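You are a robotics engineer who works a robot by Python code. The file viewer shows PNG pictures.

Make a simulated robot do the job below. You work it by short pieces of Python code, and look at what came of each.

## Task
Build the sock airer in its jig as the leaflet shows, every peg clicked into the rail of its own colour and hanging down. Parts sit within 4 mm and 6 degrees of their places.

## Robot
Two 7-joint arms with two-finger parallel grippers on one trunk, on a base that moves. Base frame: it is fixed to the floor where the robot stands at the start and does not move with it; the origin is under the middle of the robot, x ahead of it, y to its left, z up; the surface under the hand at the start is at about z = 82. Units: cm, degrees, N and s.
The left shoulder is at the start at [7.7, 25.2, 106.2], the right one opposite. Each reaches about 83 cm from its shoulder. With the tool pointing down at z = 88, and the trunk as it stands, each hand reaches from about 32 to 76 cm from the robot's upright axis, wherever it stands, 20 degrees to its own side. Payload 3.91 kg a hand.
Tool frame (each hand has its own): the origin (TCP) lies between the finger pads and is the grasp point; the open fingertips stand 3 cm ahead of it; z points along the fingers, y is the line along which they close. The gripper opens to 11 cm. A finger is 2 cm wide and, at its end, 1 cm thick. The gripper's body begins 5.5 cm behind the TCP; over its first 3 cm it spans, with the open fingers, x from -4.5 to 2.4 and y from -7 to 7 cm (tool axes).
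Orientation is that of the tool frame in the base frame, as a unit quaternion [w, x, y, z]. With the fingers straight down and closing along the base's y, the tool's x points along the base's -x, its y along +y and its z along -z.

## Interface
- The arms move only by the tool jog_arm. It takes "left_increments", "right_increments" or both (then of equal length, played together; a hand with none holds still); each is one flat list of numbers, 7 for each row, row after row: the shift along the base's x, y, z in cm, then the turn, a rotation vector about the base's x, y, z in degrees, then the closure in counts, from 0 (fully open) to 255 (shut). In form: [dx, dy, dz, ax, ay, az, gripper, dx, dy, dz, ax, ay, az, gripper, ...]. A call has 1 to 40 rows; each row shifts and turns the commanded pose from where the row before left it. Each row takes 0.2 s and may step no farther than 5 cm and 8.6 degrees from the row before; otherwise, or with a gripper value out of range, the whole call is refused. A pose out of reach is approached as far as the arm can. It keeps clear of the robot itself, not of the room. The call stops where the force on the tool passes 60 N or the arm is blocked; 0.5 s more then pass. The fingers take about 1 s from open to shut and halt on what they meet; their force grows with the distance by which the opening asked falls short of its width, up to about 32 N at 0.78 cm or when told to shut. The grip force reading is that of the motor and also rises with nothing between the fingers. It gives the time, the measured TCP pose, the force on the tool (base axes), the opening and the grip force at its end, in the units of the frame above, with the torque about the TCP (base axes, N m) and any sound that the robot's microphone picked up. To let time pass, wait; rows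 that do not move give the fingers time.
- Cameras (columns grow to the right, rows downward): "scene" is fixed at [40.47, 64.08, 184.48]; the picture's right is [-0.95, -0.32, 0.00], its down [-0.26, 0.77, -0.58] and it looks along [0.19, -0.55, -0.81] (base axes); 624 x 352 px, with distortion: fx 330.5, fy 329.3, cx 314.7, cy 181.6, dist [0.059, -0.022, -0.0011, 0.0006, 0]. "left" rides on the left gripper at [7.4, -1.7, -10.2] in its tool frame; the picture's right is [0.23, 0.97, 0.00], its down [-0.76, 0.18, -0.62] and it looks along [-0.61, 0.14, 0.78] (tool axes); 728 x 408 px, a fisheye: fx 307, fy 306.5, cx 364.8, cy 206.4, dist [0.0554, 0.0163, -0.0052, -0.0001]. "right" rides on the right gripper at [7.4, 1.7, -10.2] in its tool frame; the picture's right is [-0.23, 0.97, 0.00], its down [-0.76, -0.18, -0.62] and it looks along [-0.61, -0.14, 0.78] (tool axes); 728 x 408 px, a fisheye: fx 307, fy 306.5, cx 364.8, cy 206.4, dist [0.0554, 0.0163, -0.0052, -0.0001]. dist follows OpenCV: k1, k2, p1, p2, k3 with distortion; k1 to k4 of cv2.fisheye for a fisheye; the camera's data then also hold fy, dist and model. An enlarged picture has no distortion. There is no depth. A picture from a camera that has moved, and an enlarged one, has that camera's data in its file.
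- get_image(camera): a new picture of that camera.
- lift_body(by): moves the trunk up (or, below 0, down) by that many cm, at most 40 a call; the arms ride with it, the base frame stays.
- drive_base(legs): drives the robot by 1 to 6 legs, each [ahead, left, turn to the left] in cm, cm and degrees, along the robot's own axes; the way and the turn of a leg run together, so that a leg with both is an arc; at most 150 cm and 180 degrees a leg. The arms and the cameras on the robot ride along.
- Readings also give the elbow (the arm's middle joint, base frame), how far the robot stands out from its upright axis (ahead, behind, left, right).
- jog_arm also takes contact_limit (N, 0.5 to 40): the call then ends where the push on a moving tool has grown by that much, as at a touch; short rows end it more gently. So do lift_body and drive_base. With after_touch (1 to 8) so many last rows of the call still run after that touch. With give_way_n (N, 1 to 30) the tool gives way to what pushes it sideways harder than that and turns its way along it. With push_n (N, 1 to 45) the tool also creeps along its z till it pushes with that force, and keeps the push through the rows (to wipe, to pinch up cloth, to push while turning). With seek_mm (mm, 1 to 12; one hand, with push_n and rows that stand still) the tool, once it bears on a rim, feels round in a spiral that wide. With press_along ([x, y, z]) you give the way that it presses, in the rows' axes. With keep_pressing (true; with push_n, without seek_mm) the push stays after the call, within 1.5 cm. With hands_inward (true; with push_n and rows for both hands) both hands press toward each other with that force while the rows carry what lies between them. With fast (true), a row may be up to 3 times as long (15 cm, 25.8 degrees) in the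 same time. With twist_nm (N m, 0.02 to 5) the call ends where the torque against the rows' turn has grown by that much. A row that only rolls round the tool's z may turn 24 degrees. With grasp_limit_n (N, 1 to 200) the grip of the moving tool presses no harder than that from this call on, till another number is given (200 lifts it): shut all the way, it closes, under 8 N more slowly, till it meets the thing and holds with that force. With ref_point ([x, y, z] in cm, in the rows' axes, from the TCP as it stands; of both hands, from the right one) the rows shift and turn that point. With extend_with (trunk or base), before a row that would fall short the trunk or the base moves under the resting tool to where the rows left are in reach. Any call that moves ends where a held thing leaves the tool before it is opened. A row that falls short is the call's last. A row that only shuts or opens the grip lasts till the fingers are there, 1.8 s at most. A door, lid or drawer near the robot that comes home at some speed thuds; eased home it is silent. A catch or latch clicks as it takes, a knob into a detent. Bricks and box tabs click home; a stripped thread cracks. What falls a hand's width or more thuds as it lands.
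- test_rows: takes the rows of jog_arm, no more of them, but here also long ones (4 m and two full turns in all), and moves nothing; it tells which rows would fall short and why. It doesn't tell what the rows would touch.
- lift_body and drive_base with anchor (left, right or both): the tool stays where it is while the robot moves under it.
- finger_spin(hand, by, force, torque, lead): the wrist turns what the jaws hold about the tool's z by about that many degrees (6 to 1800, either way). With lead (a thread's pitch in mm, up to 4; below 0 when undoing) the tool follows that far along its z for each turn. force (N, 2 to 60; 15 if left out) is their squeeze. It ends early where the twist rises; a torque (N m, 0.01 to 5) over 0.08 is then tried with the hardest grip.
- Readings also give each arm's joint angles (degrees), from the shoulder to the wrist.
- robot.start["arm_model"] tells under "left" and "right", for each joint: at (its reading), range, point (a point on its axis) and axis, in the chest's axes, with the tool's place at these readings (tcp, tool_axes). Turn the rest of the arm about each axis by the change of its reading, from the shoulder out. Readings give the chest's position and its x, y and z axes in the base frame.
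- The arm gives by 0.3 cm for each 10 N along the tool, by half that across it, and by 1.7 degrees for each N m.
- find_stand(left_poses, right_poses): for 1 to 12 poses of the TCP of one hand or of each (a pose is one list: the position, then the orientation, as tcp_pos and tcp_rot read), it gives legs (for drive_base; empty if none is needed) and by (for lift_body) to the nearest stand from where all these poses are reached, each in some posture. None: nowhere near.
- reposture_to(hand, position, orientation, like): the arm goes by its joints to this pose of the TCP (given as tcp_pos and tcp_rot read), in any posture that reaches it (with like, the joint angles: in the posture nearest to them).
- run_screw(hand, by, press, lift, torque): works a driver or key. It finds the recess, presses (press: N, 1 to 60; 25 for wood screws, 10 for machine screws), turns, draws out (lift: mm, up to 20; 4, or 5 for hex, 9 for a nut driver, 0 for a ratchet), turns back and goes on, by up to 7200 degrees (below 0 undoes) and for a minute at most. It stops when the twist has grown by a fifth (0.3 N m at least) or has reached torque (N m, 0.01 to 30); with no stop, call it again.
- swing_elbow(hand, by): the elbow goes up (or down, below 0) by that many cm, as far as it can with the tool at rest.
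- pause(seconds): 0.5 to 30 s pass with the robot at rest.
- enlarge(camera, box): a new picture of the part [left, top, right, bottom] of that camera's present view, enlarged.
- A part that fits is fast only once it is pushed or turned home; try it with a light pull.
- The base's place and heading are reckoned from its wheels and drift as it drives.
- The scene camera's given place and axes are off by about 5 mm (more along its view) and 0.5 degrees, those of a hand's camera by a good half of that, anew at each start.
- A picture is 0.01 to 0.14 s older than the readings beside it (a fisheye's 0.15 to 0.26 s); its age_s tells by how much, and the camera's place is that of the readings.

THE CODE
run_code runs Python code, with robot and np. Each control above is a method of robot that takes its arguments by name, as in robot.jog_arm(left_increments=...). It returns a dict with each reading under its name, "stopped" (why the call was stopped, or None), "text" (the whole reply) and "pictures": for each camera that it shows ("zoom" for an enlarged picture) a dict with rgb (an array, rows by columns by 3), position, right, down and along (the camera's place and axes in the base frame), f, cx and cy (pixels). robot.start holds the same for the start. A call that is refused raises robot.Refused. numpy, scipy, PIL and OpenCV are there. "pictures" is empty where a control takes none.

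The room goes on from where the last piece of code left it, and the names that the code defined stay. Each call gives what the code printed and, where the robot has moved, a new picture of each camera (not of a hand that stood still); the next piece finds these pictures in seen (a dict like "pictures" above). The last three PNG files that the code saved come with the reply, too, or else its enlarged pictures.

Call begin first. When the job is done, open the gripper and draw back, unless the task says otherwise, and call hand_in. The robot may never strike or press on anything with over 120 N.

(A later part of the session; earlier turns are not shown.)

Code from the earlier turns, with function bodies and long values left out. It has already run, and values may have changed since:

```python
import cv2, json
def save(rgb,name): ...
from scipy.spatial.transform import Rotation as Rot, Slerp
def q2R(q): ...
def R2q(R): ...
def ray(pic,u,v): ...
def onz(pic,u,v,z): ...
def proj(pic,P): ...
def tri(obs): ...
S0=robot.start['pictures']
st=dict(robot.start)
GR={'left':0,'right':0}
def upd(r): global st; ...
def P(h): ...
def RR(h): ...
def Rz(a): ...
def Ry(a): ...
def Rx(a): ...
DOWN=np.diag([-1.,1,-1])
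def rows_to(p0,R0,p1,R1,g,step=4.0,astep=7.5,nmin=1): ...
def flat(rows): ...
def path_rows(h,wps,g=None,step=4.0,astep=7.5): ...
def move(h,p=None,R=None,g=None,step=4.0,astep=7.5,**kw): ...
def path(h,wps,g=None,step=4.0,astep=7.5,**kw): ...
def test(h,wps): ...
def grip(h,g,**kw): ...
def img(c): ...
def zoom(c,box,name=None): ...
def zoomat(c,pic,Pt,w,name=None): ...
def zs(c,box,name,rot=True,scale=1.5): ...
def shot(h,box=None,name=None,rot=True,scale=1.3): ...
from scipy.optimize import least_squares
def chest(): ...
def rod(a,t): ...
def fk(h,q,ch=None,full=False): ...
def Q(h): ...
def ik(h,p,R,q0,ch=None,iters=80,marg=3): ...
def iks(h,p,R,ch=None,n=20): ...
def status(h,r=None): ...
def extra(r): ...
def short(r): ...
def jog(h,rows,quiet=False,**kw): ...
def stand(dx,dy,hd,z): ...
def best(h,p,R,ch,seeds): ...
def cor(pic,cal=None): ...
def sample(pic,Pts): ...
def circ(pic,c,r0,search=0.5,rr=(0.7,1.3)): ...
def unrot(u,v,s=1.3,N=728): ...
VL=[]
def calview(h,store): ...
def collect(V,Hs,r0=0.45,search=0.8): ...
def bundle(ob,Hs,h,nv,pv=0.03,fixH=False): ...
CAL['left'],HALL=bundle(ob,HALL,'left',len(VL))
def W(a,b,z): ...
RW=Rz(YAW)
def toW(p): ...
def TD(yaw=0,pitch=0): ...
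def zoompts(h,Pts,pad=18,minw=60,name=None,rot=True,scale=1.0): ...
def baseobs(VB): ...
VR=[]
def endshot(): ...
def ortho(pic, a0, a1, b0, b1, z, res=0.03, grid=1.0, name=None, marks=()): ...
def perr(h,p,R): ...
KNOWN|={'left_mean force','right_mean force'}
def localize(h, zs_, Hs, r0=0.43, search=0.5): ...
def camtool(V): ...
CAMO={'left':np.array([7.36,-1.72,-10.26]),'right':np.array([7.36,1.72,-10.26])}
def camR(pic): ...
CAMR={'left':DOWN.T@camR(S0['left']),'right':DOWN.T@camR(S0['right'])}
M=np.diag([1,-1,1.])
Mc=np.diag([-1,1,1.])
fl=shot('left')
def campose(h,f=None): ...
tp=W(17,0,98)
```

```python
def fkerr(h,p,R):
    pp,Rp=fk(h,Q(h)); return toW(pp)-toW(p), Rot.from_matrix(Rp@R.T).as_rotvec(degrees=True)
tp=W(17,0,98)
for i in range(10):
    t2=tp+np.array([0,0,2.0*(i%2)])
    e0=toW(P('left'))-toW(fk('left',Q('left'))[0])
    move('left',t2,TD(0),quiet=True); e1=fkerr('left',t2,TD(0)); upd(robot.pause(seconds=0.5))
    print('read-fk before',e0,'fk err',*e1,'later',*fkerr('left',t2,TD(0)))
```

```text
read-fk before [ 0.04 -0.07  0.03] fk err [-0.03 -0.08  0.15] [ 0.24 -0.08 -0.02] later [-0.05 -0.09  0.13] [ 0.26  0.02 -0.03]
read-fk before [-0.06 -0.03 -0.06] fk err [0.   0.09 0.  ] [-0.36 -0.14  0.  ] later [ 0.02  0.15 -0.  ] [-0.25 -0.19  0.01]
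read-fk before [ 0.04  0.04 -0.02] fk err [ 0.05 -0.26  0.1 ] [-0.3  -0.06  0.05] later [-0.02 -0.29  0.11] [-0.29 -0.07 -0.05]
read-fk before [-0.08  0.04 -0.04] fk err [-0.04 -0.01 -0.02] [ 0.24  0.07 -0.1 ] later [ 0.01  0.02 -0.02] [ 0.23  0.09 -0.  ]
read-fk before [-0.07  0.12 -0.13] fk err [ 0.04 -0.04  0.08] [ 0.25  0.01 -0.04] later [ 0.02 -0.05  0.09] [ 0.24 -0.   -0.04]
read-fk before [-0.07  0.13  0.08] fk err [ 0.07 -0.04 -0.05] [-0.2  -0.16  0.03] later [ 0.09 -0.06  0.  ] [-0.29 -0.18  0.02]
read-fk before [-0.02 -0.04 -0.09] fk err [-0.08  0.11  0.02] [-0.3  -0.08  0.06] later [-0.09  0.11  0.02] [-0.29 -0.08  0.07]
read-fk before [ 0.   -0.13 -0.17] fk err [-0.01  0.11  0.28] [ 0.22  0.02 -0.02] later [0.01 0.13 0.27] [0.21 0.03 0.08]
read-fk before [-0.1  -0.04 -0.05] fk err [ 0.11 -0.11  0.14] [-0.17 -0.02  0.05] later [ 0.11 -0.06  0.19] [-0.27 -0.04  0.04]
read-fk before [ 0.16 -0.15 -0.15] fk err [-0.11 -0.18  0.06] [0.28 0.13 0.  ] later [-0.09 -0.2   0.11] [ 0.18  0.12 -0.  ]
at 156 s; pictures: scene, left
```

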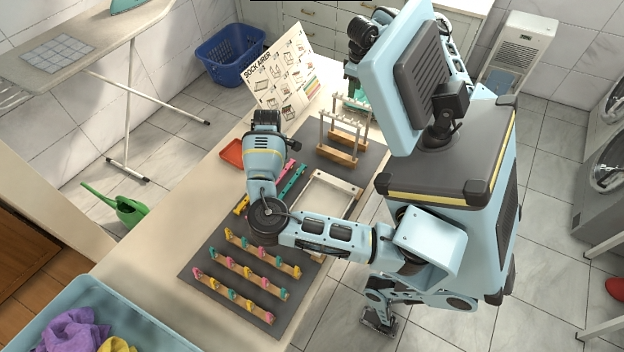

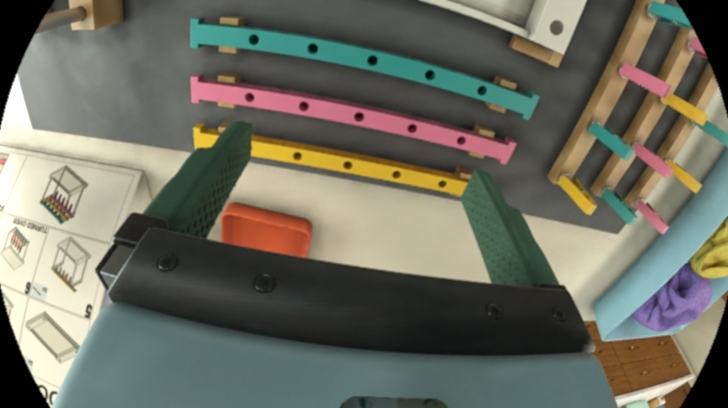

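```python
LOG=[]
def upd(r):
    global st
    for k,v in r.items():
        if k not in('pictures',): st[k]=v
    for h in('left','right'):
        if h+'_tcp_pos' in r:
            p=np.array(r[h+'_tcp_pos'],float)
            prev=[l for l in LOG[-6:] if l[0]==h]
            if not prev or np.linalg.norm(prev[-1][1]-p)>0.05:
                pf,Rf=fk(h,Q(h)); LOG.append((h,p,pf,q2R(r[h+'_tcp_rot']),Rf,Q(h),chest(),np.array(r[h+'_wrist_force'])))
    return r
def Pread(h): return np.array(st[h+'_tcp_pos'],float)
def bias(h,pf,Rf):
    L=[l for l in LOG if l[0]==h and np.linalg.norm(l[7])<4][-150:]
    if not L: return np.zeros(3)
    w=np.array([np.exp(-(np.linalg.norm(l[5]-Q(h))/35)**2) for l in L])
    return (w[:,None]*np.array([l[1]-l[2] for l in L])).sum(0)/(w.sum()+2.0)
def P(h):
    pf,Rf=fk(h,Q(h)); return 0.8*(pf+bias(h,pf,Rf))+0.2*Pread(h)
def RR(h):
    Rf=fk(h,Q(h))[1]; Rr=q2R(st[h+'_tcp_rot'])
    return Rot.from_rotvec(0.5*Rot.from_matrix(Rr@Rf.T).as_rotvec()).as_matrix()@Rot.from_matrix(Rf).as_matrix()
def status(h,r=None):
    F=RW.T@np.array(st[h+'_wrist_force']); T=RW.T@np.array(st[h+'_torque']); R=RW.T@RR(h)
    print(f"{h} t={st['time']:.0f} w={toW(P(h))} z={R[:,2]} y={R[:,1]} F={F} T={T} op={st[h+'_opening']} gf={st[h+'_grip_force']} q={np.round(Q(h)).astype(int).tolist()}")
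    if r is not None: extra(r)
def settle(h,p,R=None,tol=0.05,n=4,mask=(1,1,1),**kw):
    for i in range(n):
        e=RW@((RW.T@(np.array(p)-P(h)))*np.array(mask))
        rv=np.zeros(3) if R is None else Rot.from_matrix(R@RR(h).T).as_rotvec(degrees=True)
        if np.linalg.norm(rv)<0.45: rv*=0
        if np.linalg.norm(e)<tol and not rv.any(): break
        r=jog(h,[list(e*(0.8 if np.linalg.norm(e)<0.3 else 1))+list(rv*0.7)+[GR[h]]],quiet=True,**kw)
        if r['stopped']: break
def gcount(w): return int(round(np.clip((11-w)/11*255,0,255)))
move('right',W(0,-52,114),TD(0))
path('left',[(W(14,0,114),TD(0))],g=gcount(4.5))
test('left',[(W(5.4,-25.07,113),TD(0)),(W(5.4,-25.07,105),TD(0))])
r=move('left',W(5.4,-25.07,113),TD(0))
zA=zoompts('left',np.array([W(a,-25,105) for a in(-3,15)]),pad=25)
save(ortho(zA,-4,15,-27.5,-22.5,105.4,0.03),'a.png')
```

```text
right t=158 w=[  0.01 -51.75 113.67] z=[-0. -0. -1.] y=[ 0.  1. -0.] F=[-0.12  0.69 -0.5 ] T=[-0.01  0.01  0.  ] op=4.15 gf=0.1 q=[146, 77, -87, 114, -70, 115, -138]
left t=159 w=[ 14.18   0.18 114.05] z=[ 0. -0. -1.] y=[ 0.  1. -0.] F=[-0.28 -0.15  0.4 ] T=[-0.01 -0.01  0.  ] op=4.47 gf=0.1 q=[136, 24, -86, 84, 107, -104, 62]
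left hand would fall short: row 1 (row 1: the arm would meet the robot's body; short by 1.5 cm and 0.0 degrees; another posture of the arm reaches the last pose; with extend_with the robot looks for a place from which the rows are in reach)
left t=161 w=[  5.88 -24.03 112.61] z=[ 0.  0. -1.] y=[-0.  1.  0.] F=[0.24 0.35 0.2 ] T=[-0.04 -0.02 -0.01] op=4.47 gf=0.1 q=[140, -10, -85, 68, 111, -98, 81]
   >> left hand out of reach, approached as far as the arm can: row 7 (row 7: the arm would meet the robot's body; short by 1.0 cm and 0.0 degrees)
at 161 s; pictures: scene, right, left, a.png
```

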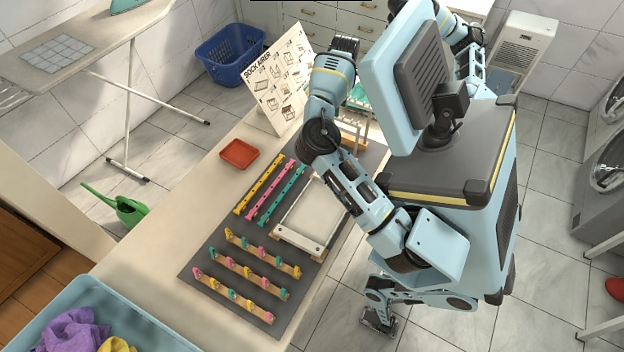

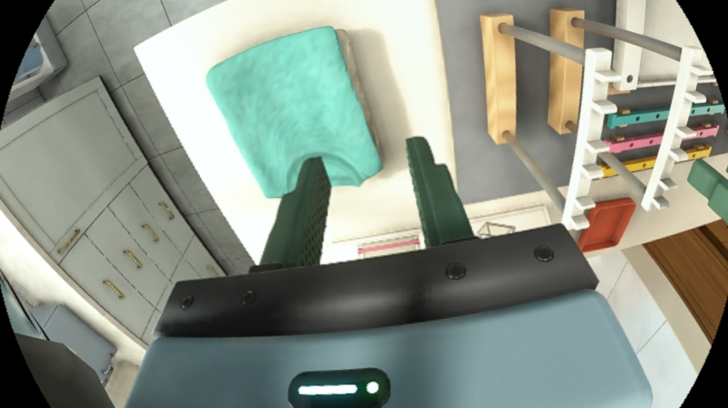

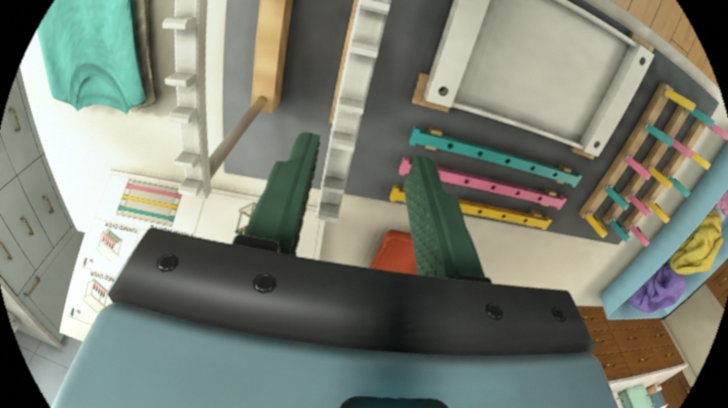

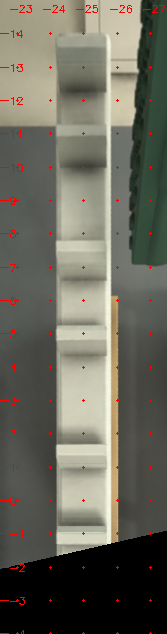

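```python
for pt in (12,20):
    R=TD(0,pt); print(pt)
    test('left',[(W(5.4,-24,113),R),(W(5.4,-25.1,113),R),(W(5.4,-25.1,105),R),(W(5.4,-25.1,112),R),(W(-0.2,-10,112),R),(W(-0.2,13.5,110),R),(W(-0.2,13.5,104),R)])
```

```text
12
every row is in reach
20
every row is in reach
at 161 s; pictures: scene
```

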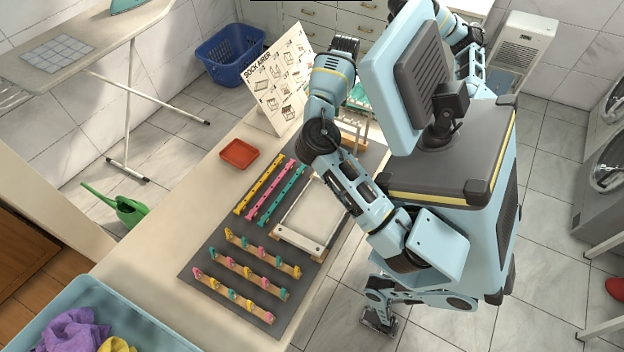

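```python
RE=TD(0,15)
path('left',[(W(5.4,-24,113),RE),(W(5.4,-25.05,110),RE)],quiet=True)
tp=W(5.4,-25.05,105.2)
move('left',tp,RE,step=2,contact_limit=8,quiet=True); settle('left',tp,RE); status('left')
zb=shot('left')
r=grip('left',255,grasp_limit_n=200)
r=upd(robot.pause(seconds=0.5)); status('left',r)
z=shot('left',[230,0,500,230],'a.png',scale=1.0)
```

```text
left t=166 w=[  5.42 -25.07 105.1 ] z=[ 0.26  0.   -0.97] y=[0. 1. 0.] F=[0.  0.  1.1] T=[ 0.05 -0.02  0.01] op=4.47 gf=0.1 q=[137, -9, -92, 84, 95, -88, 93]
left t=167 w=[  5.46 -25.07 105.11] z=[ 0.26  0.   -0.97] y=[0. 1. 0.] F=[-0.36 -0.27  0.4 ] T=[-0.    0.01  0.02] op=1.54 gf=32.6 q=[137, -9, -92, 84, 95, -88, 93]
left t=167 w=[  5.4  -25.09 105.04] z=[ 0.25 -0.   -0.97] y=[0. 1. 0.] F=[-0.25  0.26  0.4 ] T=[-0.04 -0.01  0.06] op=1.54 gf=31.9 q=[137, -9, -92, 84, 95, -87, 93]
at 167 s; pictures: scene, left, a.png
```

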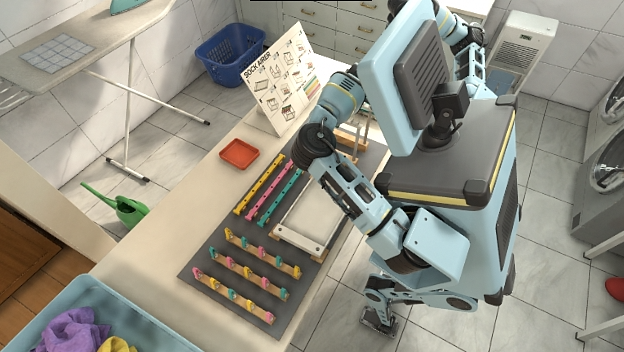

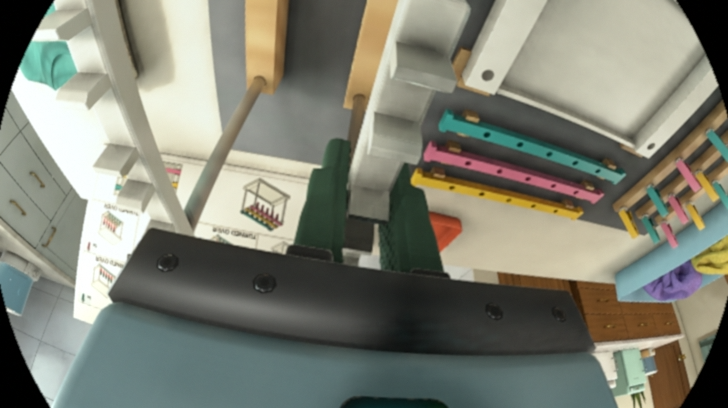

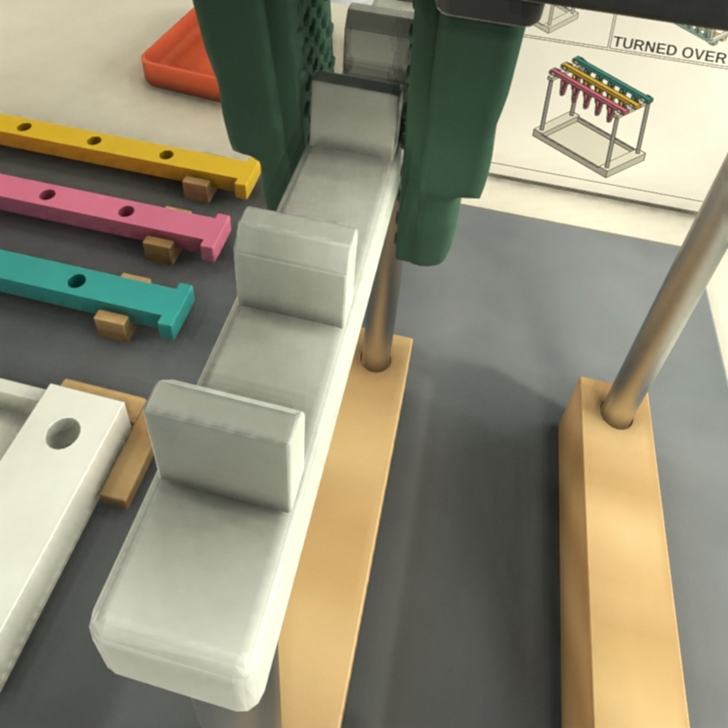

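```python
gA=(P('left'),RR('left'))
r=jog('left',[[0,0,1,0,0,0,255]]*6,contact_limit=15)
upd(robot.pause(seconds=0.5))
zr=zoompts('right',np.array([W(a,-25,z) for a in(-3,14) for z in (86,94)]),pad=15,name='a.png')
zl=zoompts('left',np.array([W(12.6,-25,z) for z in (86,94)]),pad=25,name='b.png')
```

```text
left t=170 w=[  5.39 -24.92 111.21] z=[ 0.25  0.   -0.97] y=[0. 1. 0.] F=[-0.79 -0.14 -0.8 ] T=[ 0.    0.   -0.03] op=1.54 gf=31.6 q=[136, -10, -83, 80, 93, -97, 90]
at 171 s; pictures: scene, left, a.png, b.png
```

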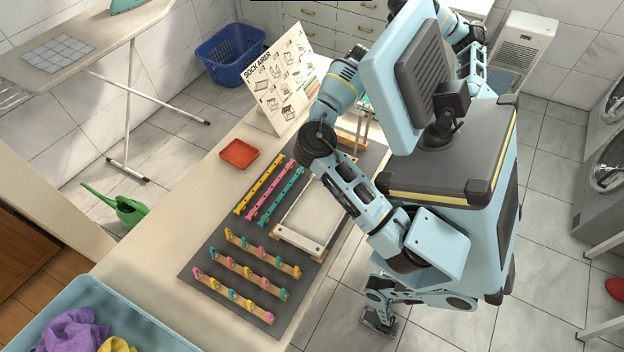

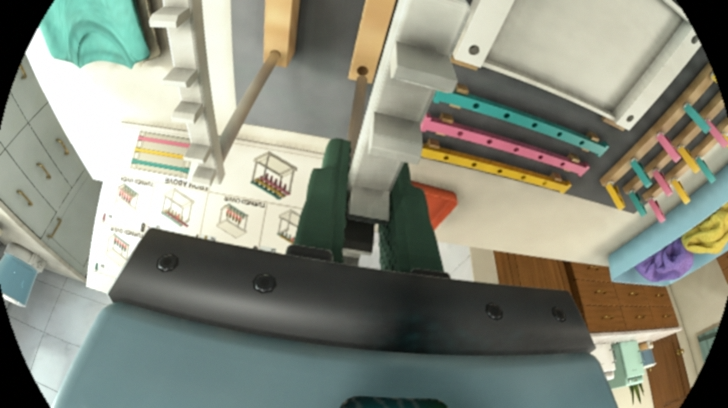

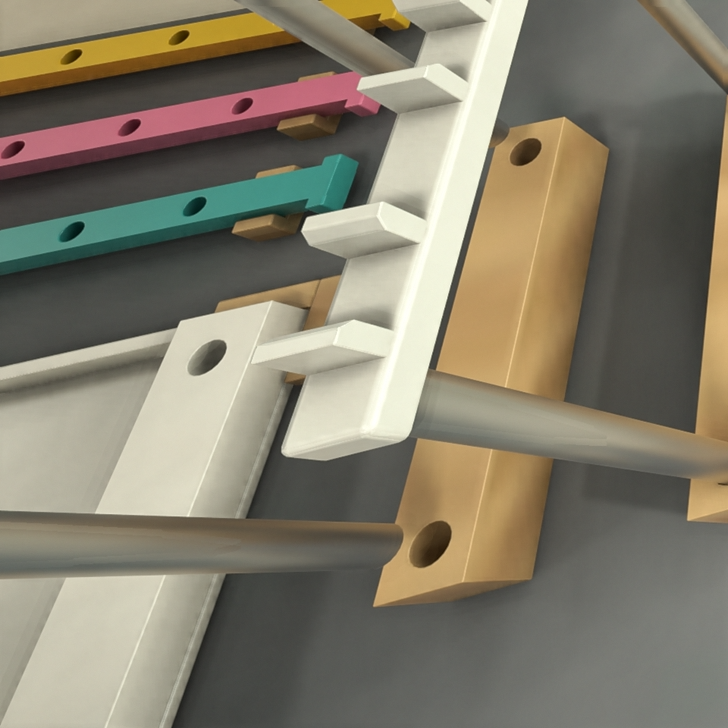

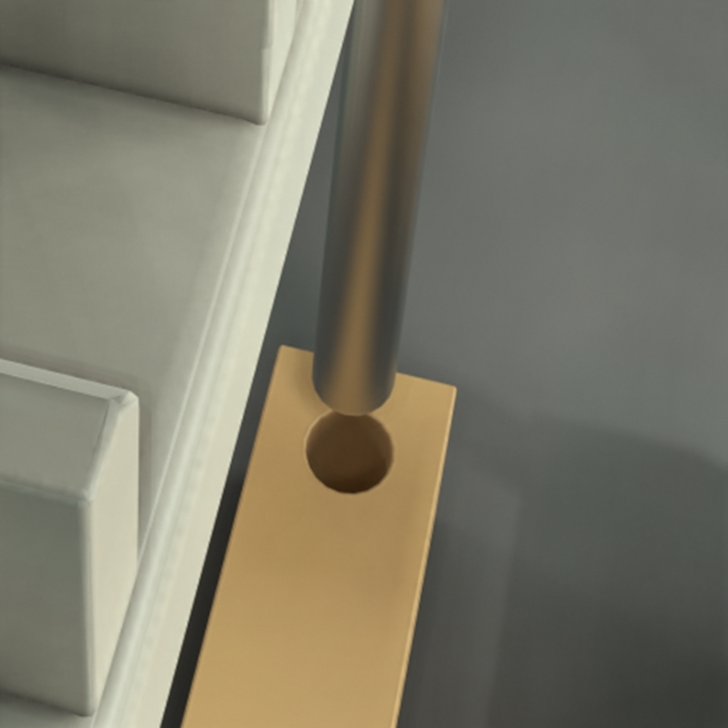

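```python
path('left',[(W(-0.2,-12,111),RE),(W(-0.18,13.48,109.5),RE)],step=3)
tp=W(-0.18,13.48,108.8); move('left',tp,RE,step=1,contact_limit=4,quiet=True); settle('left',tp,RE); status('left')
test('right',[(W(0,-40,118),TD(0)),(W(0,-12,114),TD(40)),(W(0,-4,100),TD(75,10))])
```

```text
left t=174 w=[ -0.43  13.35 109.38] z=[ 0.26  0.   -0.97] y=[0. 1. 0.] F=[-0.09  0.49 -0.9 ] T=[0.   0.03 0.  ] op=1.54 gf=32.0 q=[129, 61, -72, 135, 100, -102, 75]
left t=177 w=[ -0.16  13.52 108.88] z=[ 0.26  0.   -0.96] y=[-0.  1.  0.] F=[-0.4  -0.58 -0.9 ] T=[ 0.02 -0.03  0.04] op=1.54 gf=31.9 q=[128, 61, -73, 136, 98, -101, 75]
every row is in reach
at 177 s; pictures: scene, left
```

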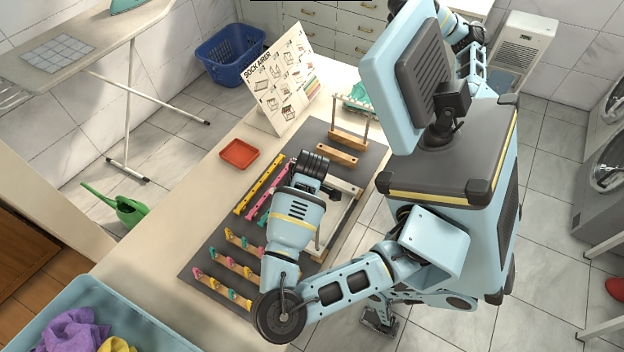

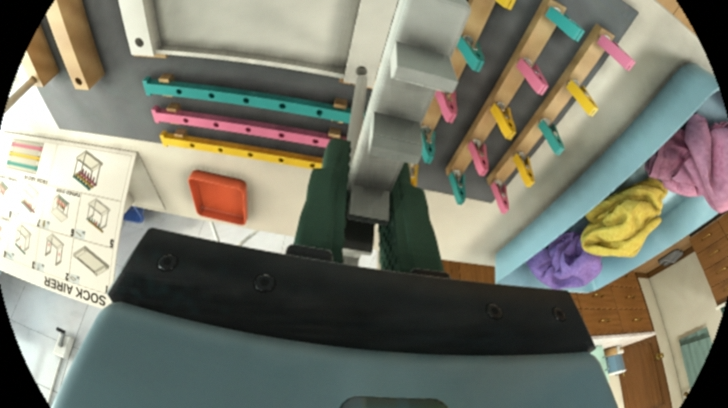

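```python
path('right',[(W(0,-40,116),TD(0)),(W(0,-12,115),TD(40)),(W(0,-3,102),TD(78,5))]); print(toW(st['right_elbow']))
upd(robot.pause(seconds=0.5))
BH=np.array([W(a,b,85.87) for a in(-7.43,7.07) for b in(-13.65,13.48)])
def drawc(z,c,r,col,im):
    th=np.linspace(0,2*np.pi,40); pts=np.array(c)+r*np.stack([np.cos(th),np.sin(th),0*th],1)
    for u,v in proj(cor(z),pts): cv2.circle(im,(int(round(u)),int(round(v))),1,col,-1)
def tipview(h,holes,tips):
    ims=[];zz=[]
    for c,t in zip(holes,tips):
        z=zoompts(h,np.array([c,t]),pad=22); im=z['rgb'].copy(); drawc(z,c,0.65,(0,0,255),im); drawc(z,t,0.6,(255,0,0),im); ims.append(im[::-1,::-1]); zz.append(z)
    return ims,zz
tipsA=[gA[1].T@(W(a,-25.07,83.6)-gA[0]) for a in(-1.85,12.65)]
tips=[P('left')+RR('left')@t for t in tipsA]; print(toW(np.array(tips)))
ims,zz=tipview('right',BH[[1,3]],tips); ims2,zz2=tipview('left',BH[[3]],tips[1:])
save(np.hstack(ims),'a.png'); save(ims2[0],'b.png')
```

```text
right t=181 w=[ -0.    -3.15 102.21] z=[ 0.02  0.09 -1.  ] y=[-0.98  0.2  -0.  ] F=[ 0.52  0.5  -0.2 ] T=[-0.    0.02 -0.01] op=4.15 gf=0.1 q=[127, 4, -88, 102, -81, 86, -160]
[  1.27 -35.57 120.3 ]
[[-7.15 13.55 87.27]
 [ 7.35 13.58 87.45]]
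at 181 s; pictures: scene, right, a.png, b.png
```

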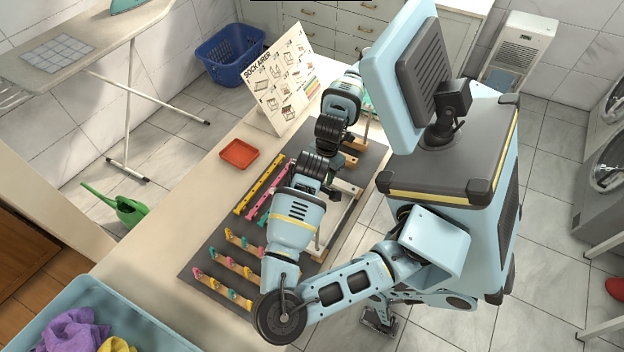

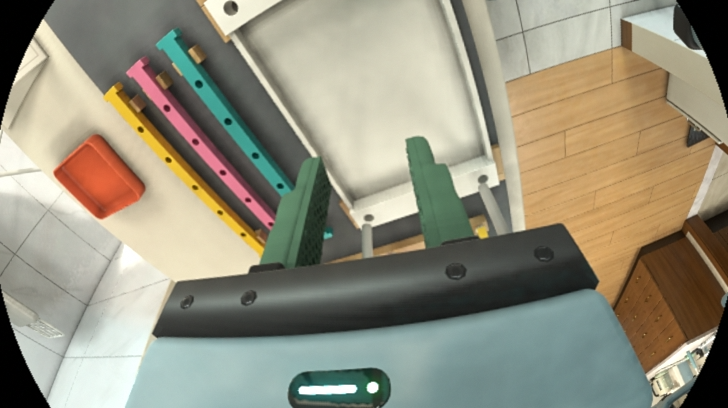

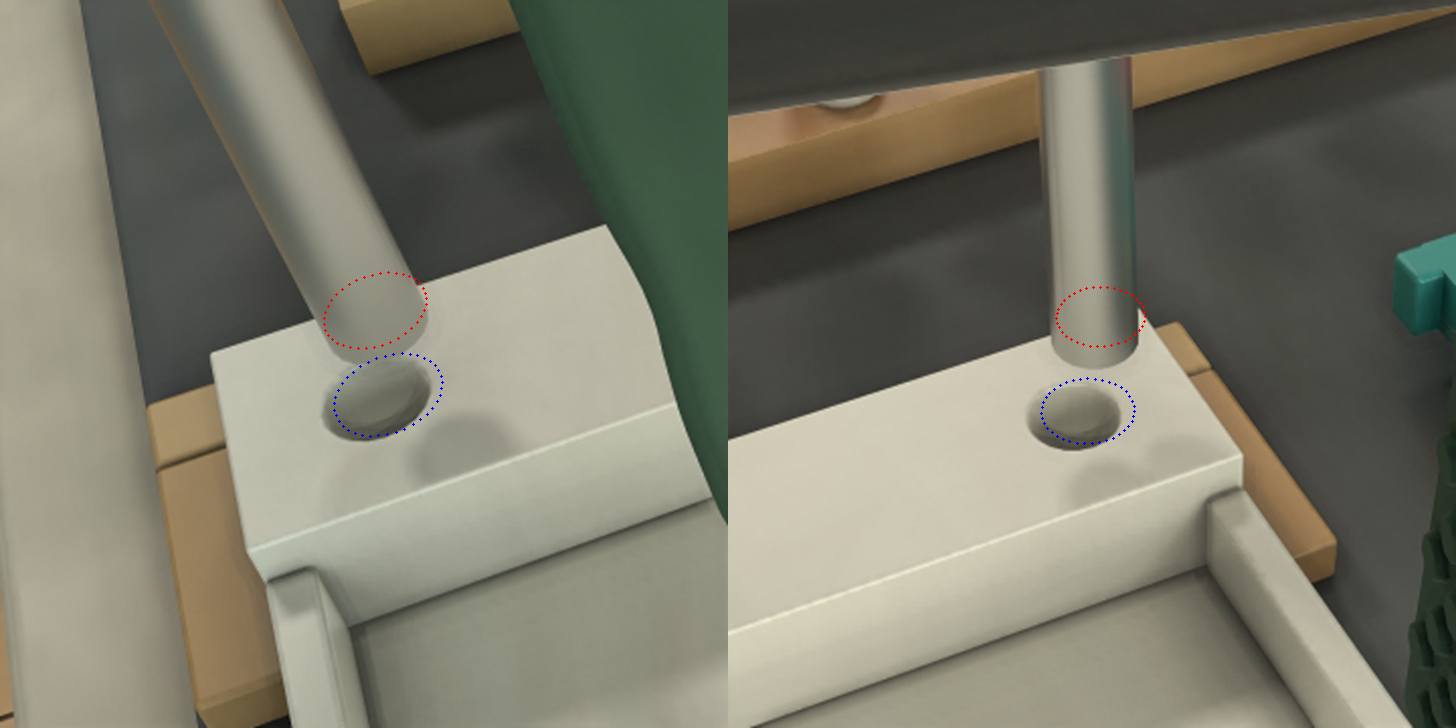

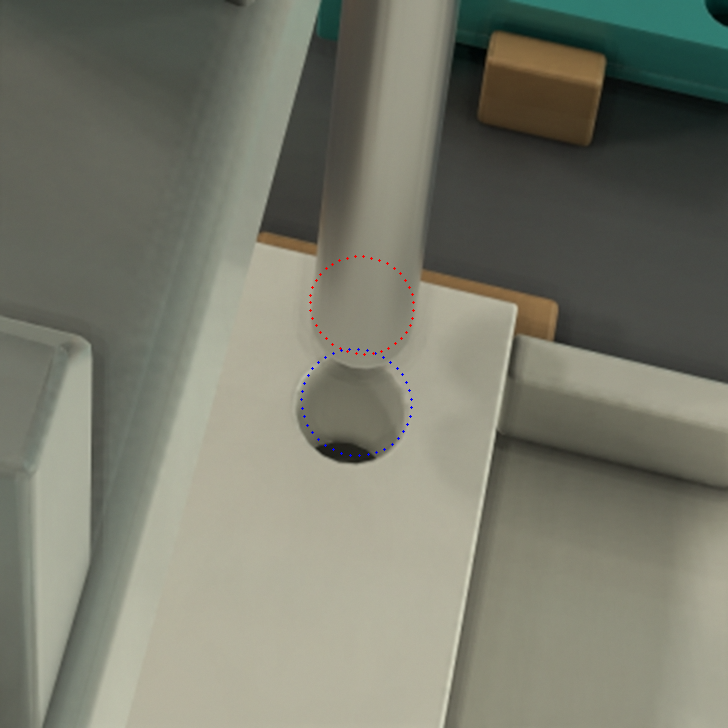

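```python
def ur(u,v): return (727-u,727-v)
Pt,e=tri([(cor(zz[1]),*ur(1094-728,340)),(cor(zz2[0]),*ur(362,321))]); Ph,e2=tri([(cor(zz[1]),*ur(1075-728,417)),(cor(zz2[0]),*ur(351,410))])
print(toW(Pt),e,toW(Ph),e2,toW(Pt)-toW(Ph))
dz=Pt[2]-Ph[2]
print(toW(onz(cor(zz[0]),*ur(378,328),85.87+dz))-toW(onz(cor(zz[0]),*ur(377,400),85.87)), toW(onz(cor(zz[1]),*ur(1094-728,340),85.87+dz))-toW(onz(cor(zz[1]),*ur(1075-728,417),85.87)))
print(toW(onz(cor(zz2[0]),*ur(362,321),85.87+dz))-toW(onz(cor(zz2[0]),*ur(351,410),85.87)))
status('left'); print(Rot.from_matrix(RW.T@RR('left')@gA[1].T@RW).as_rotvec(degrees=True))
```

```text
[ 7.27 13.55 87.12] [0.05, 0.05] [ 6.93 13.51 85.82] [0.04, 0.04] [0.34 0.03 1.3 ]
[ 0.39 -0.1   1.3 ] [0.33 0.02 1.3 ]
[0.36 0.03 1.3 ]
left t=181 w=[ -0.16  13.6  108.8 ] z=[ 0.27 -0.   -0.96] y=[-0.  1. -0.] F=[-0.17  0.38 -0.6 ] T=[ 0.01 -0.01  0.  ] op=1.54 gf=32.0 q=[127, 61, -73, 136, 98, -100, 75]
[-0.15 -0.69  0.12]
at 181 s; pictures: none, as the robot has not moved
```

```python
def tipsnow(h,tl): return np.array([P(h)+RR(h)@t for t in tl])
tipsA=[RR('left').T@(BH[i]+RW@np.array(d)-P('left')) for i,d in((1,[0.38,-0.04,1.3]),(3,[0.34,0.03,1.3]))]
def settle_pt(h,tl,target,tol=0.05,n=5,mask=(1,1,1),**kw):
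    for i in range(n):
        e=np.array(target)-(P(h)+RR(h)@tl); e=RW@((RW.T@e)*np.array(mask))
        if np.linalg.norm(e)<tol: break
        k=int(np.ceil(np.linalg.norm(e)/2)); e=e*(0.8 if np.linalg.norm(e)<0.25 else 1)/k
        r=jog(h,[list(e)+[0,0,0,GR[h]]]*k,quiet=True,**kw)
        if r['stopped']: break
    return toW(P(h)+RR(h)@tl)-toW(target)
print(settle_pt('left',np.mean(tipsA,0),BH[[1,3]].mean(0)+[0,0,0.4]))
upd(robot.pause(seconds=0.5))
tips=tipsnow('left',tipsA); print(toW(tips))
ims,zz=tipview('right',BH[[1,3]],tips); ims2,zz2=tipview('left',BH[[3]],tips[1:])
save(np.hstack([i[150:550,150:550] for i in ims+ims2]),'a.png')
```

```text
[ 0.   -0.1   0.02]
[[-7.4  13.35 86.29]
 [ 7.06 13.42 86.28]]
at 184 s; pictures: scene, left, a.png
```

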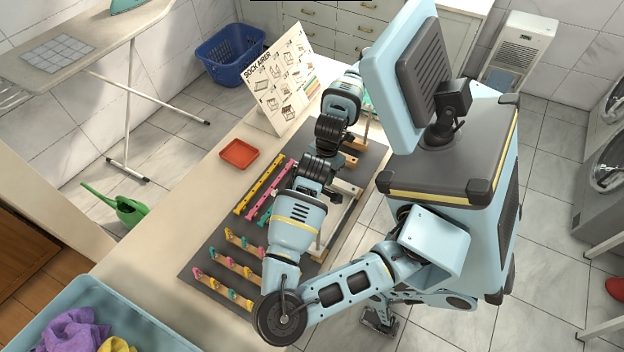

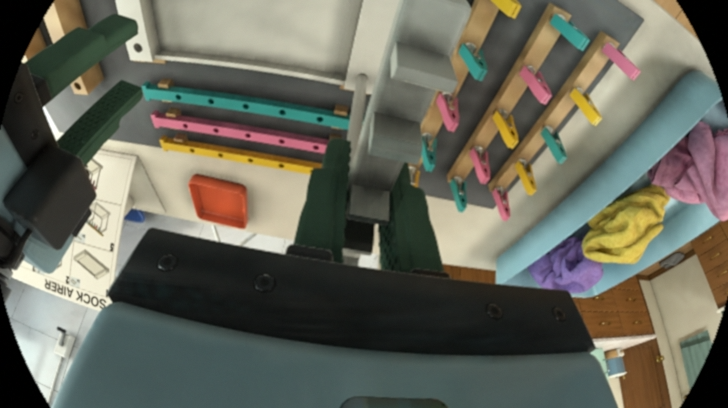

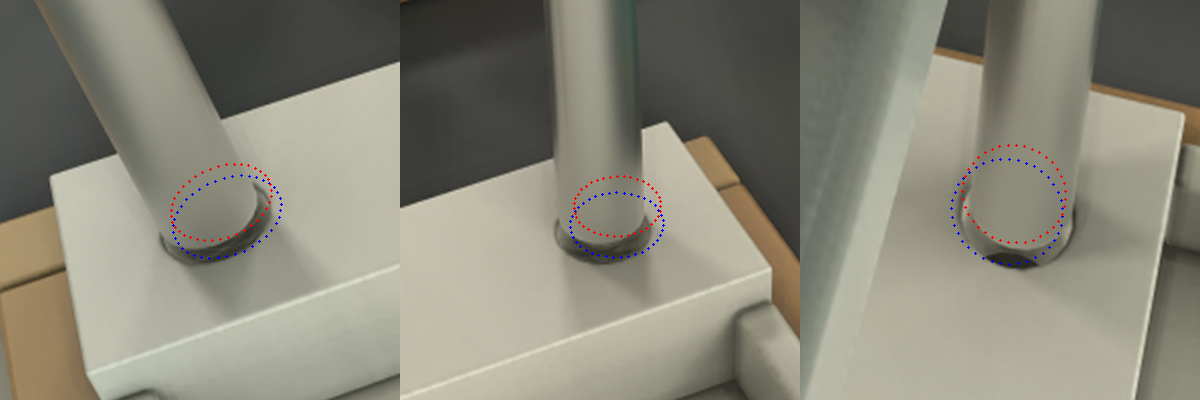

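```python
r=jog('left',[[0,0,-0.2,0,0,0,255]]*18,contact_limit=6)
print(toW(tipsnow('left',tipsA)))
ims,zz=tipview('right',BH[[1,3]],tipsnow('left',tipsA))
save(np.hstack([i[100:600,100:600] for i in ims]),'a.png')
```

```text
left t=187 w=[ -0.42  13.49 105.82] z=[ 0.27 -0.   -0.96] y=[-0.  1. -0.] F=[ 2.14  2.21 -1.6 ] T=[0.03 0.06 0.11] op=1.54 gf=32.3 q=[124, 62, -75, 139, 94, -98, 76]
   STOP: stopped in row 13 (left hand): the force on the tool changed by as much as was asked; the commanded pose now lies on the row's line, as far along as the tool got
   >> heard: snap
   >> stopped in row 13 (left hand): the force on the tool changed by as much as was asked; the commanded pose now lies on the row's line, as far along as the tool got
[[-7.34 13.32 84.2 ]
 [ 7.12 13.43 84.18]]
at 187 s; pictures: scene, left, a.png
```

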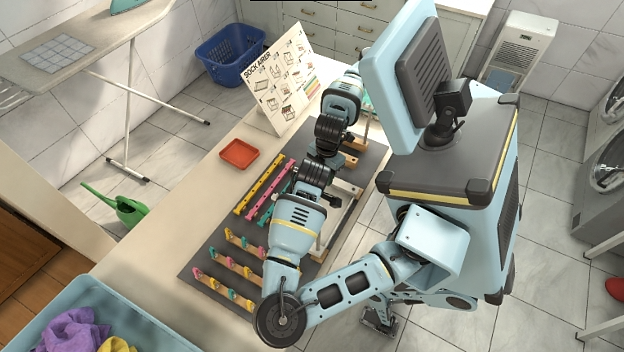

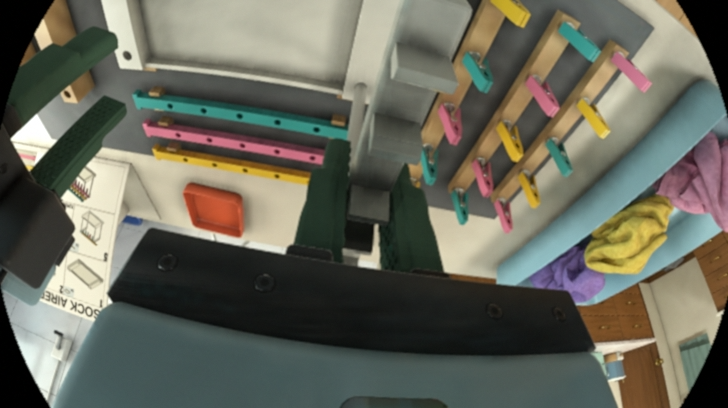

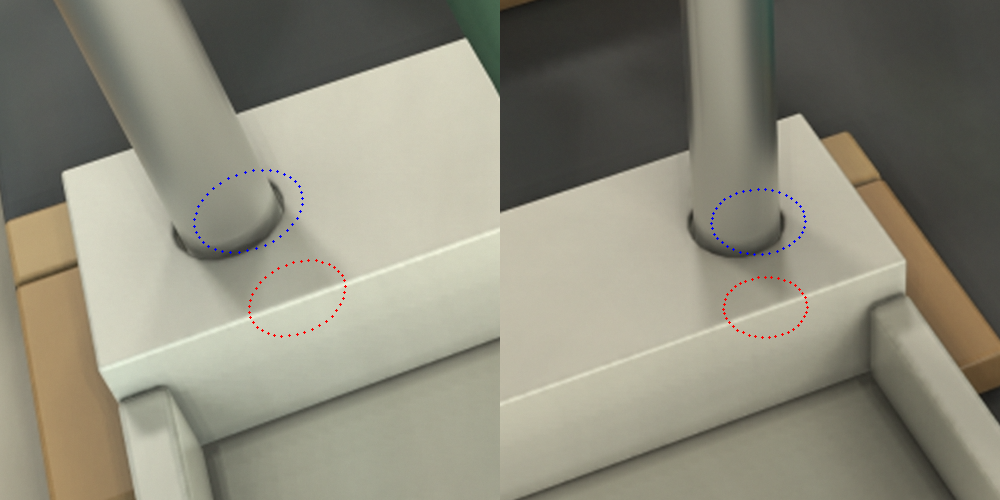

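```python
r=jog('left',[[0,0,-0.1,0,0,0,255]]*8,contact_limit=10)
r=jog('left',[[0,0,0.1,0,0,0,255]]*4)
r=upd(robot.pause(seconds=0.5)); status('left'); print(r['left_mean force'] if 'left_mean force' in r else '')
for i in range(3):
    r=jog('left',[[0,0,0.1,0,0,0,255]]+[[0]*6+[255]]*3); print(r['left_mean force'])
    if r['left_mean force'][2]<-1.8: break
ims,zz=tipview('right',BH[[1,3]],tipsnow('left',tipsA))
save(np.hstack([i[::2,::2] for i in ims]),'a.png')
```

```text
left t=188 w=[ -0.34  13.52 105.78] z=[ 0.27 -0.   -0.96] y=[-0.  1. -0.] F=[3.15 1.68 1.3 ] T=[ 0.   -0.02  0.09] op=1.54 gf=32.3 q=[123, 62, -74, 139, 93, -98, 76]
   STOP: stopped in row 6 (left hand): the force on the tool changed by as much as was asked; the commanded pose now lies on the row's line, as far along as the tool got
   >> stopped in row 6 (left hand): the force on the tool changed by as much as was asked; the commanded pose now lies on the row's line, as far along as the tool got
left t=190 w=[ -0.55  13.37 105.93] z=[ 0.27 -0.   -0.96] y=[-0.  1. -0.] F=[ 0.88 -0.35 -7.2 ] T=[ 0.12 -0.19  0.13] op=1.54 gf=31.9 q=[124, 62, -74, 139, 94, -98, 76]
left t=190 w=[ -0.53  13.36 105.99] z=[ 0.27  0.   -0.96] y=[-0.  1.  0.] F=[ 0.38 -1.56 -6.3 ] T=[0.1  0.04 0.22] op=1.54 gf=31.6 q=[124, 62, -74, 139, 94, -98, 76]
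[0.71, -1.08, -6.04]
left t=191 w=[ -0.52  13.4  106.  ] z=[ 0.27  0.   -0.96] y=[-0.  1.  0.] F=[ 0.65 -3.03 -6.  ] T=[ 0.11 -0.09  0.02] op=1.54 gf=32.3 q=[124, 62, -74, 139, 94, -98, 76]
[-0.3, -2.62, -6.48]
at 191 s; pictures: scene, a.png
```

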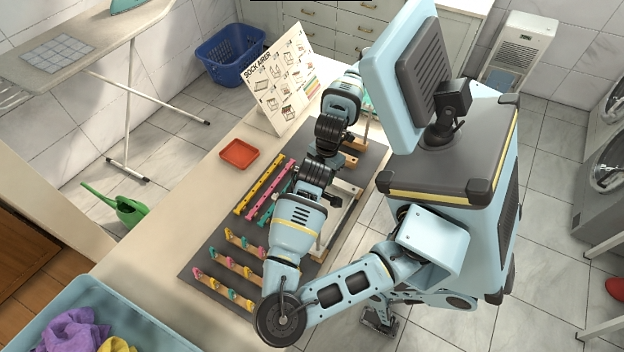

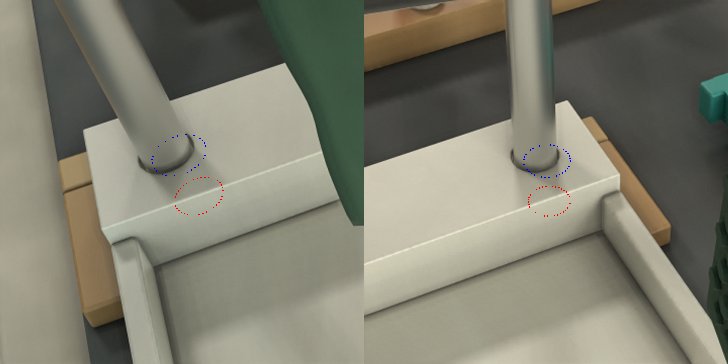

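```python
def fmean(h):
    r=upd(robot.pause(seconds=0.5)); return RW.T@np.array(r[h+'_mean force'] if h+'_mean force' in r else r[h+'_wrist_force'])
for i in range(6):
    F=fmean('left'); print(F)
    if F[2]>-0.8: break
    jog('left',[[0,0,-0.12,0,0,0,255]],quiet=True)
grip('left',gcount(4.5))
jog('left',[[0,0,3,0,0,0,GR['left']]]*3)
path('right',[(W(0,-10,114),TD(50)),(W(5.4,-35.1,113),TD(0,10))])
move('left',W(3,16,116),TD(-60,0))
zB=zoompts('right',np.array([W(a,-35,105) for a in(-3,15)]),pad=25)
save(ortho(zB,-4,15,-37.5,-32.5,105.4,0.03),'a.png')
```

```text
[ 0.36 -1.84 -6.09]
[ 0.9  -2.34 -5.98]
[ 1.8   0.16 -3.22]
[ 2.54  1.87 -1.24]
[ 2.47  1.9  -1.29]
[2.93 2.18 0.98]
left t=197 w=[ -0.43  13.53 105.74] z=[ 0.26 -0.   -0.97] y=[-0.  1. -0.] F=[-0.1  -1.14 -0.4 ] T=[0.01 0.   0.04] op=4.41 gf=0.1 q=[123, 62, -74, 138, 94, -98, 76]
left t=198 w=[ -0.68  13.19 114.48] z=[ 0.27  0.   -0.96] y=[-0.  1. -0.] F=[0.34 0.37 0.4 ] T=[ 0.02 -0.01 -0.01] op=4.41 gf=0.0 q=[134, 58, -69, 131, 106, -106, 75]
right t=201 w=[  5.46 -34.88 112.92] z=[ 0.17 -0.   -0.98] y=[ 0.  1. -0.] F=[-0.37  0.34  0.2 ] T=[-0.01 -0.01  0.  ] op=4.15 gf=0.0 q=[143, 54, -86, 118, -74, 100, -114]
left t=203 w=[  3.08  16.19 116.11] z=[-0. -0. -1.] y=[ 0.87  0.5  -0.  ] F=[-0.13 -1.55 -0.3 ] T=[0.02 0.   0.03] op=4.41 gf=0.1 q=[144, 56, -85, 111, 116, -109, 1]
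at 203 s; pictures: scene, right, left, a.png
```

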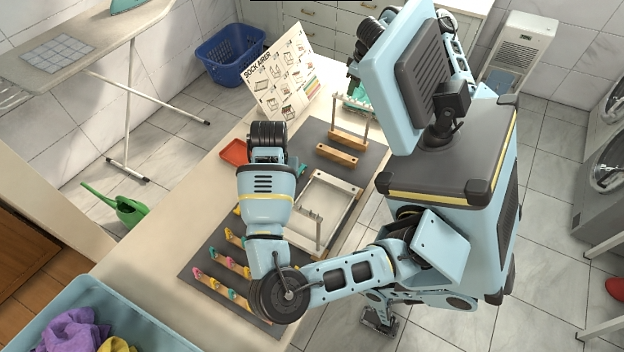

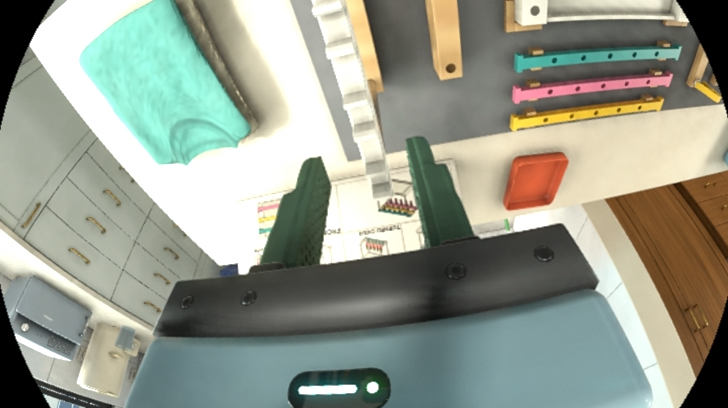

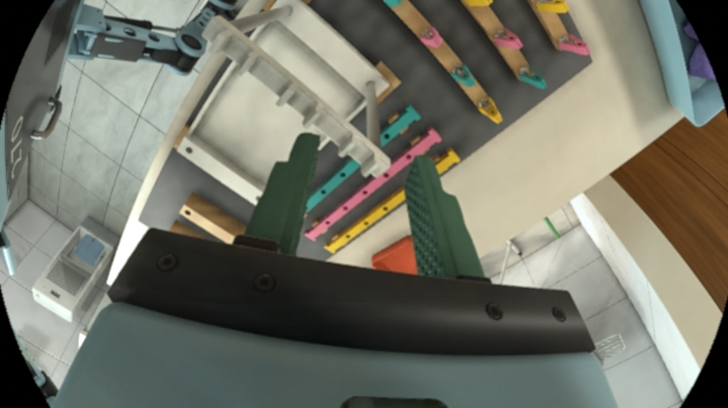

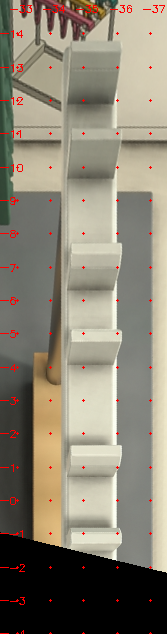

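```python
RE2=TD(0,5)
path('right',[(W(5.4,-35.13,110),RE2)],quiet=True)
tp=W(5.4,-35.13,105.2)
move('right',tp,RE2,step=2,contact_limit=8,quiet=True); settle('right',tp,RE2); status('right')
r=grip('right',255); print(fmean('right'))
gB=(P('right'),RR('right'))
r=jog('right',[[0,0,1,0,0,0,255]]*6,contact_limit=15)
assert not r['stopped']
tipsB=[gB[1].T@(W(a,-35.13,83.45)-gB[0]) for a in(-1.85,12.65)]
path('right',[(W(-0.18,-13.65,110.8),RE2)],step=3)
print(settle_pt('right',np.mean(tipsB,0),BH[[0,2]].mean(0)+[0,0,1.2],tol=0.1))
path('left',[(W(1,3,115),TD(-85,0)),(W(1,3,103),TD(-85,0))]); print(toW(st['left_elbow']))
upd(robot.pause(seconds=0.5))
tips=tipsnow('right',tipsB); print(toW(tips))
ims,zz=tipview('left',BH[[0,2]],tips); ims2,zz2=tipview('right',BH[[2]],tips[1:])
save(np.hstack([i[130:600,130:600] for i in ims+ims2]),'a.png')
```

```text
right t=208 w=[  5.57 -35.18 105.32] z=[ 0.09  0.   -1.  ] y=[-0.01  1.    0.  ] F=[0.15 0.84 0.4 ] T=[-0.02  0.04  0.01] op=4.15 gf=0.1 q=[133, 55, -90, 121, -80, 95, -114]
right t=209 w=[  5.56 -35.17 105.3 ] z=[ 0.08  0.   -1.  ] y=[-0.01  1.    0.  ] F=[-0.65 -0.93  0.  ] T=[-0.06  0.05  0.01] op=1.56 gf=31.6 q=[133, 55, -90, 121, -79, 95, -114]
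[ 0.34 -0.4  -0.19]
right t=212 w=[  5.52 -35.09 111.38] z=[ 0.09  0.   -1.  ] y=[-0.01  1.    0.  ] F=[-0.11  0.59 -1.7 ] T=[0.03 0.02 0.  ] op=1.55 gf=31.6 q=[139, 53, -87, 116, -72, 101, -115]
right t=214 w=[  0.04 -13.81 110.8 ] z=[ 0.09 -0.   -1.  ] y=[-0.  1. -0.] F=[ 0.33 -0.14 -0.7 ] T=[ 0.    0.   -0.02] op=1.55 gf=32.5 q=[142, 20, -87, 112, -68, 92, -86]
[-0.02 -0.   -0.02]
left t=218 w=[  1.32   2.98 103.26] z=[ 0.  0. -1.] y=[1.   0.08 0.  ] F=[-0.2  -0.04  0.  ] T=[0.02 0.03 0.  ] op=4.41 gf=0.1 q=[132, 40, -90, 123, 105, -92, -2]
[ -5.29  32.92 120.84]
[[ -7.45 -13.6   87.02]
 [  7.05 -13.72  87.02]]
at 219 s; pictures: scene, right, left, a.png
```

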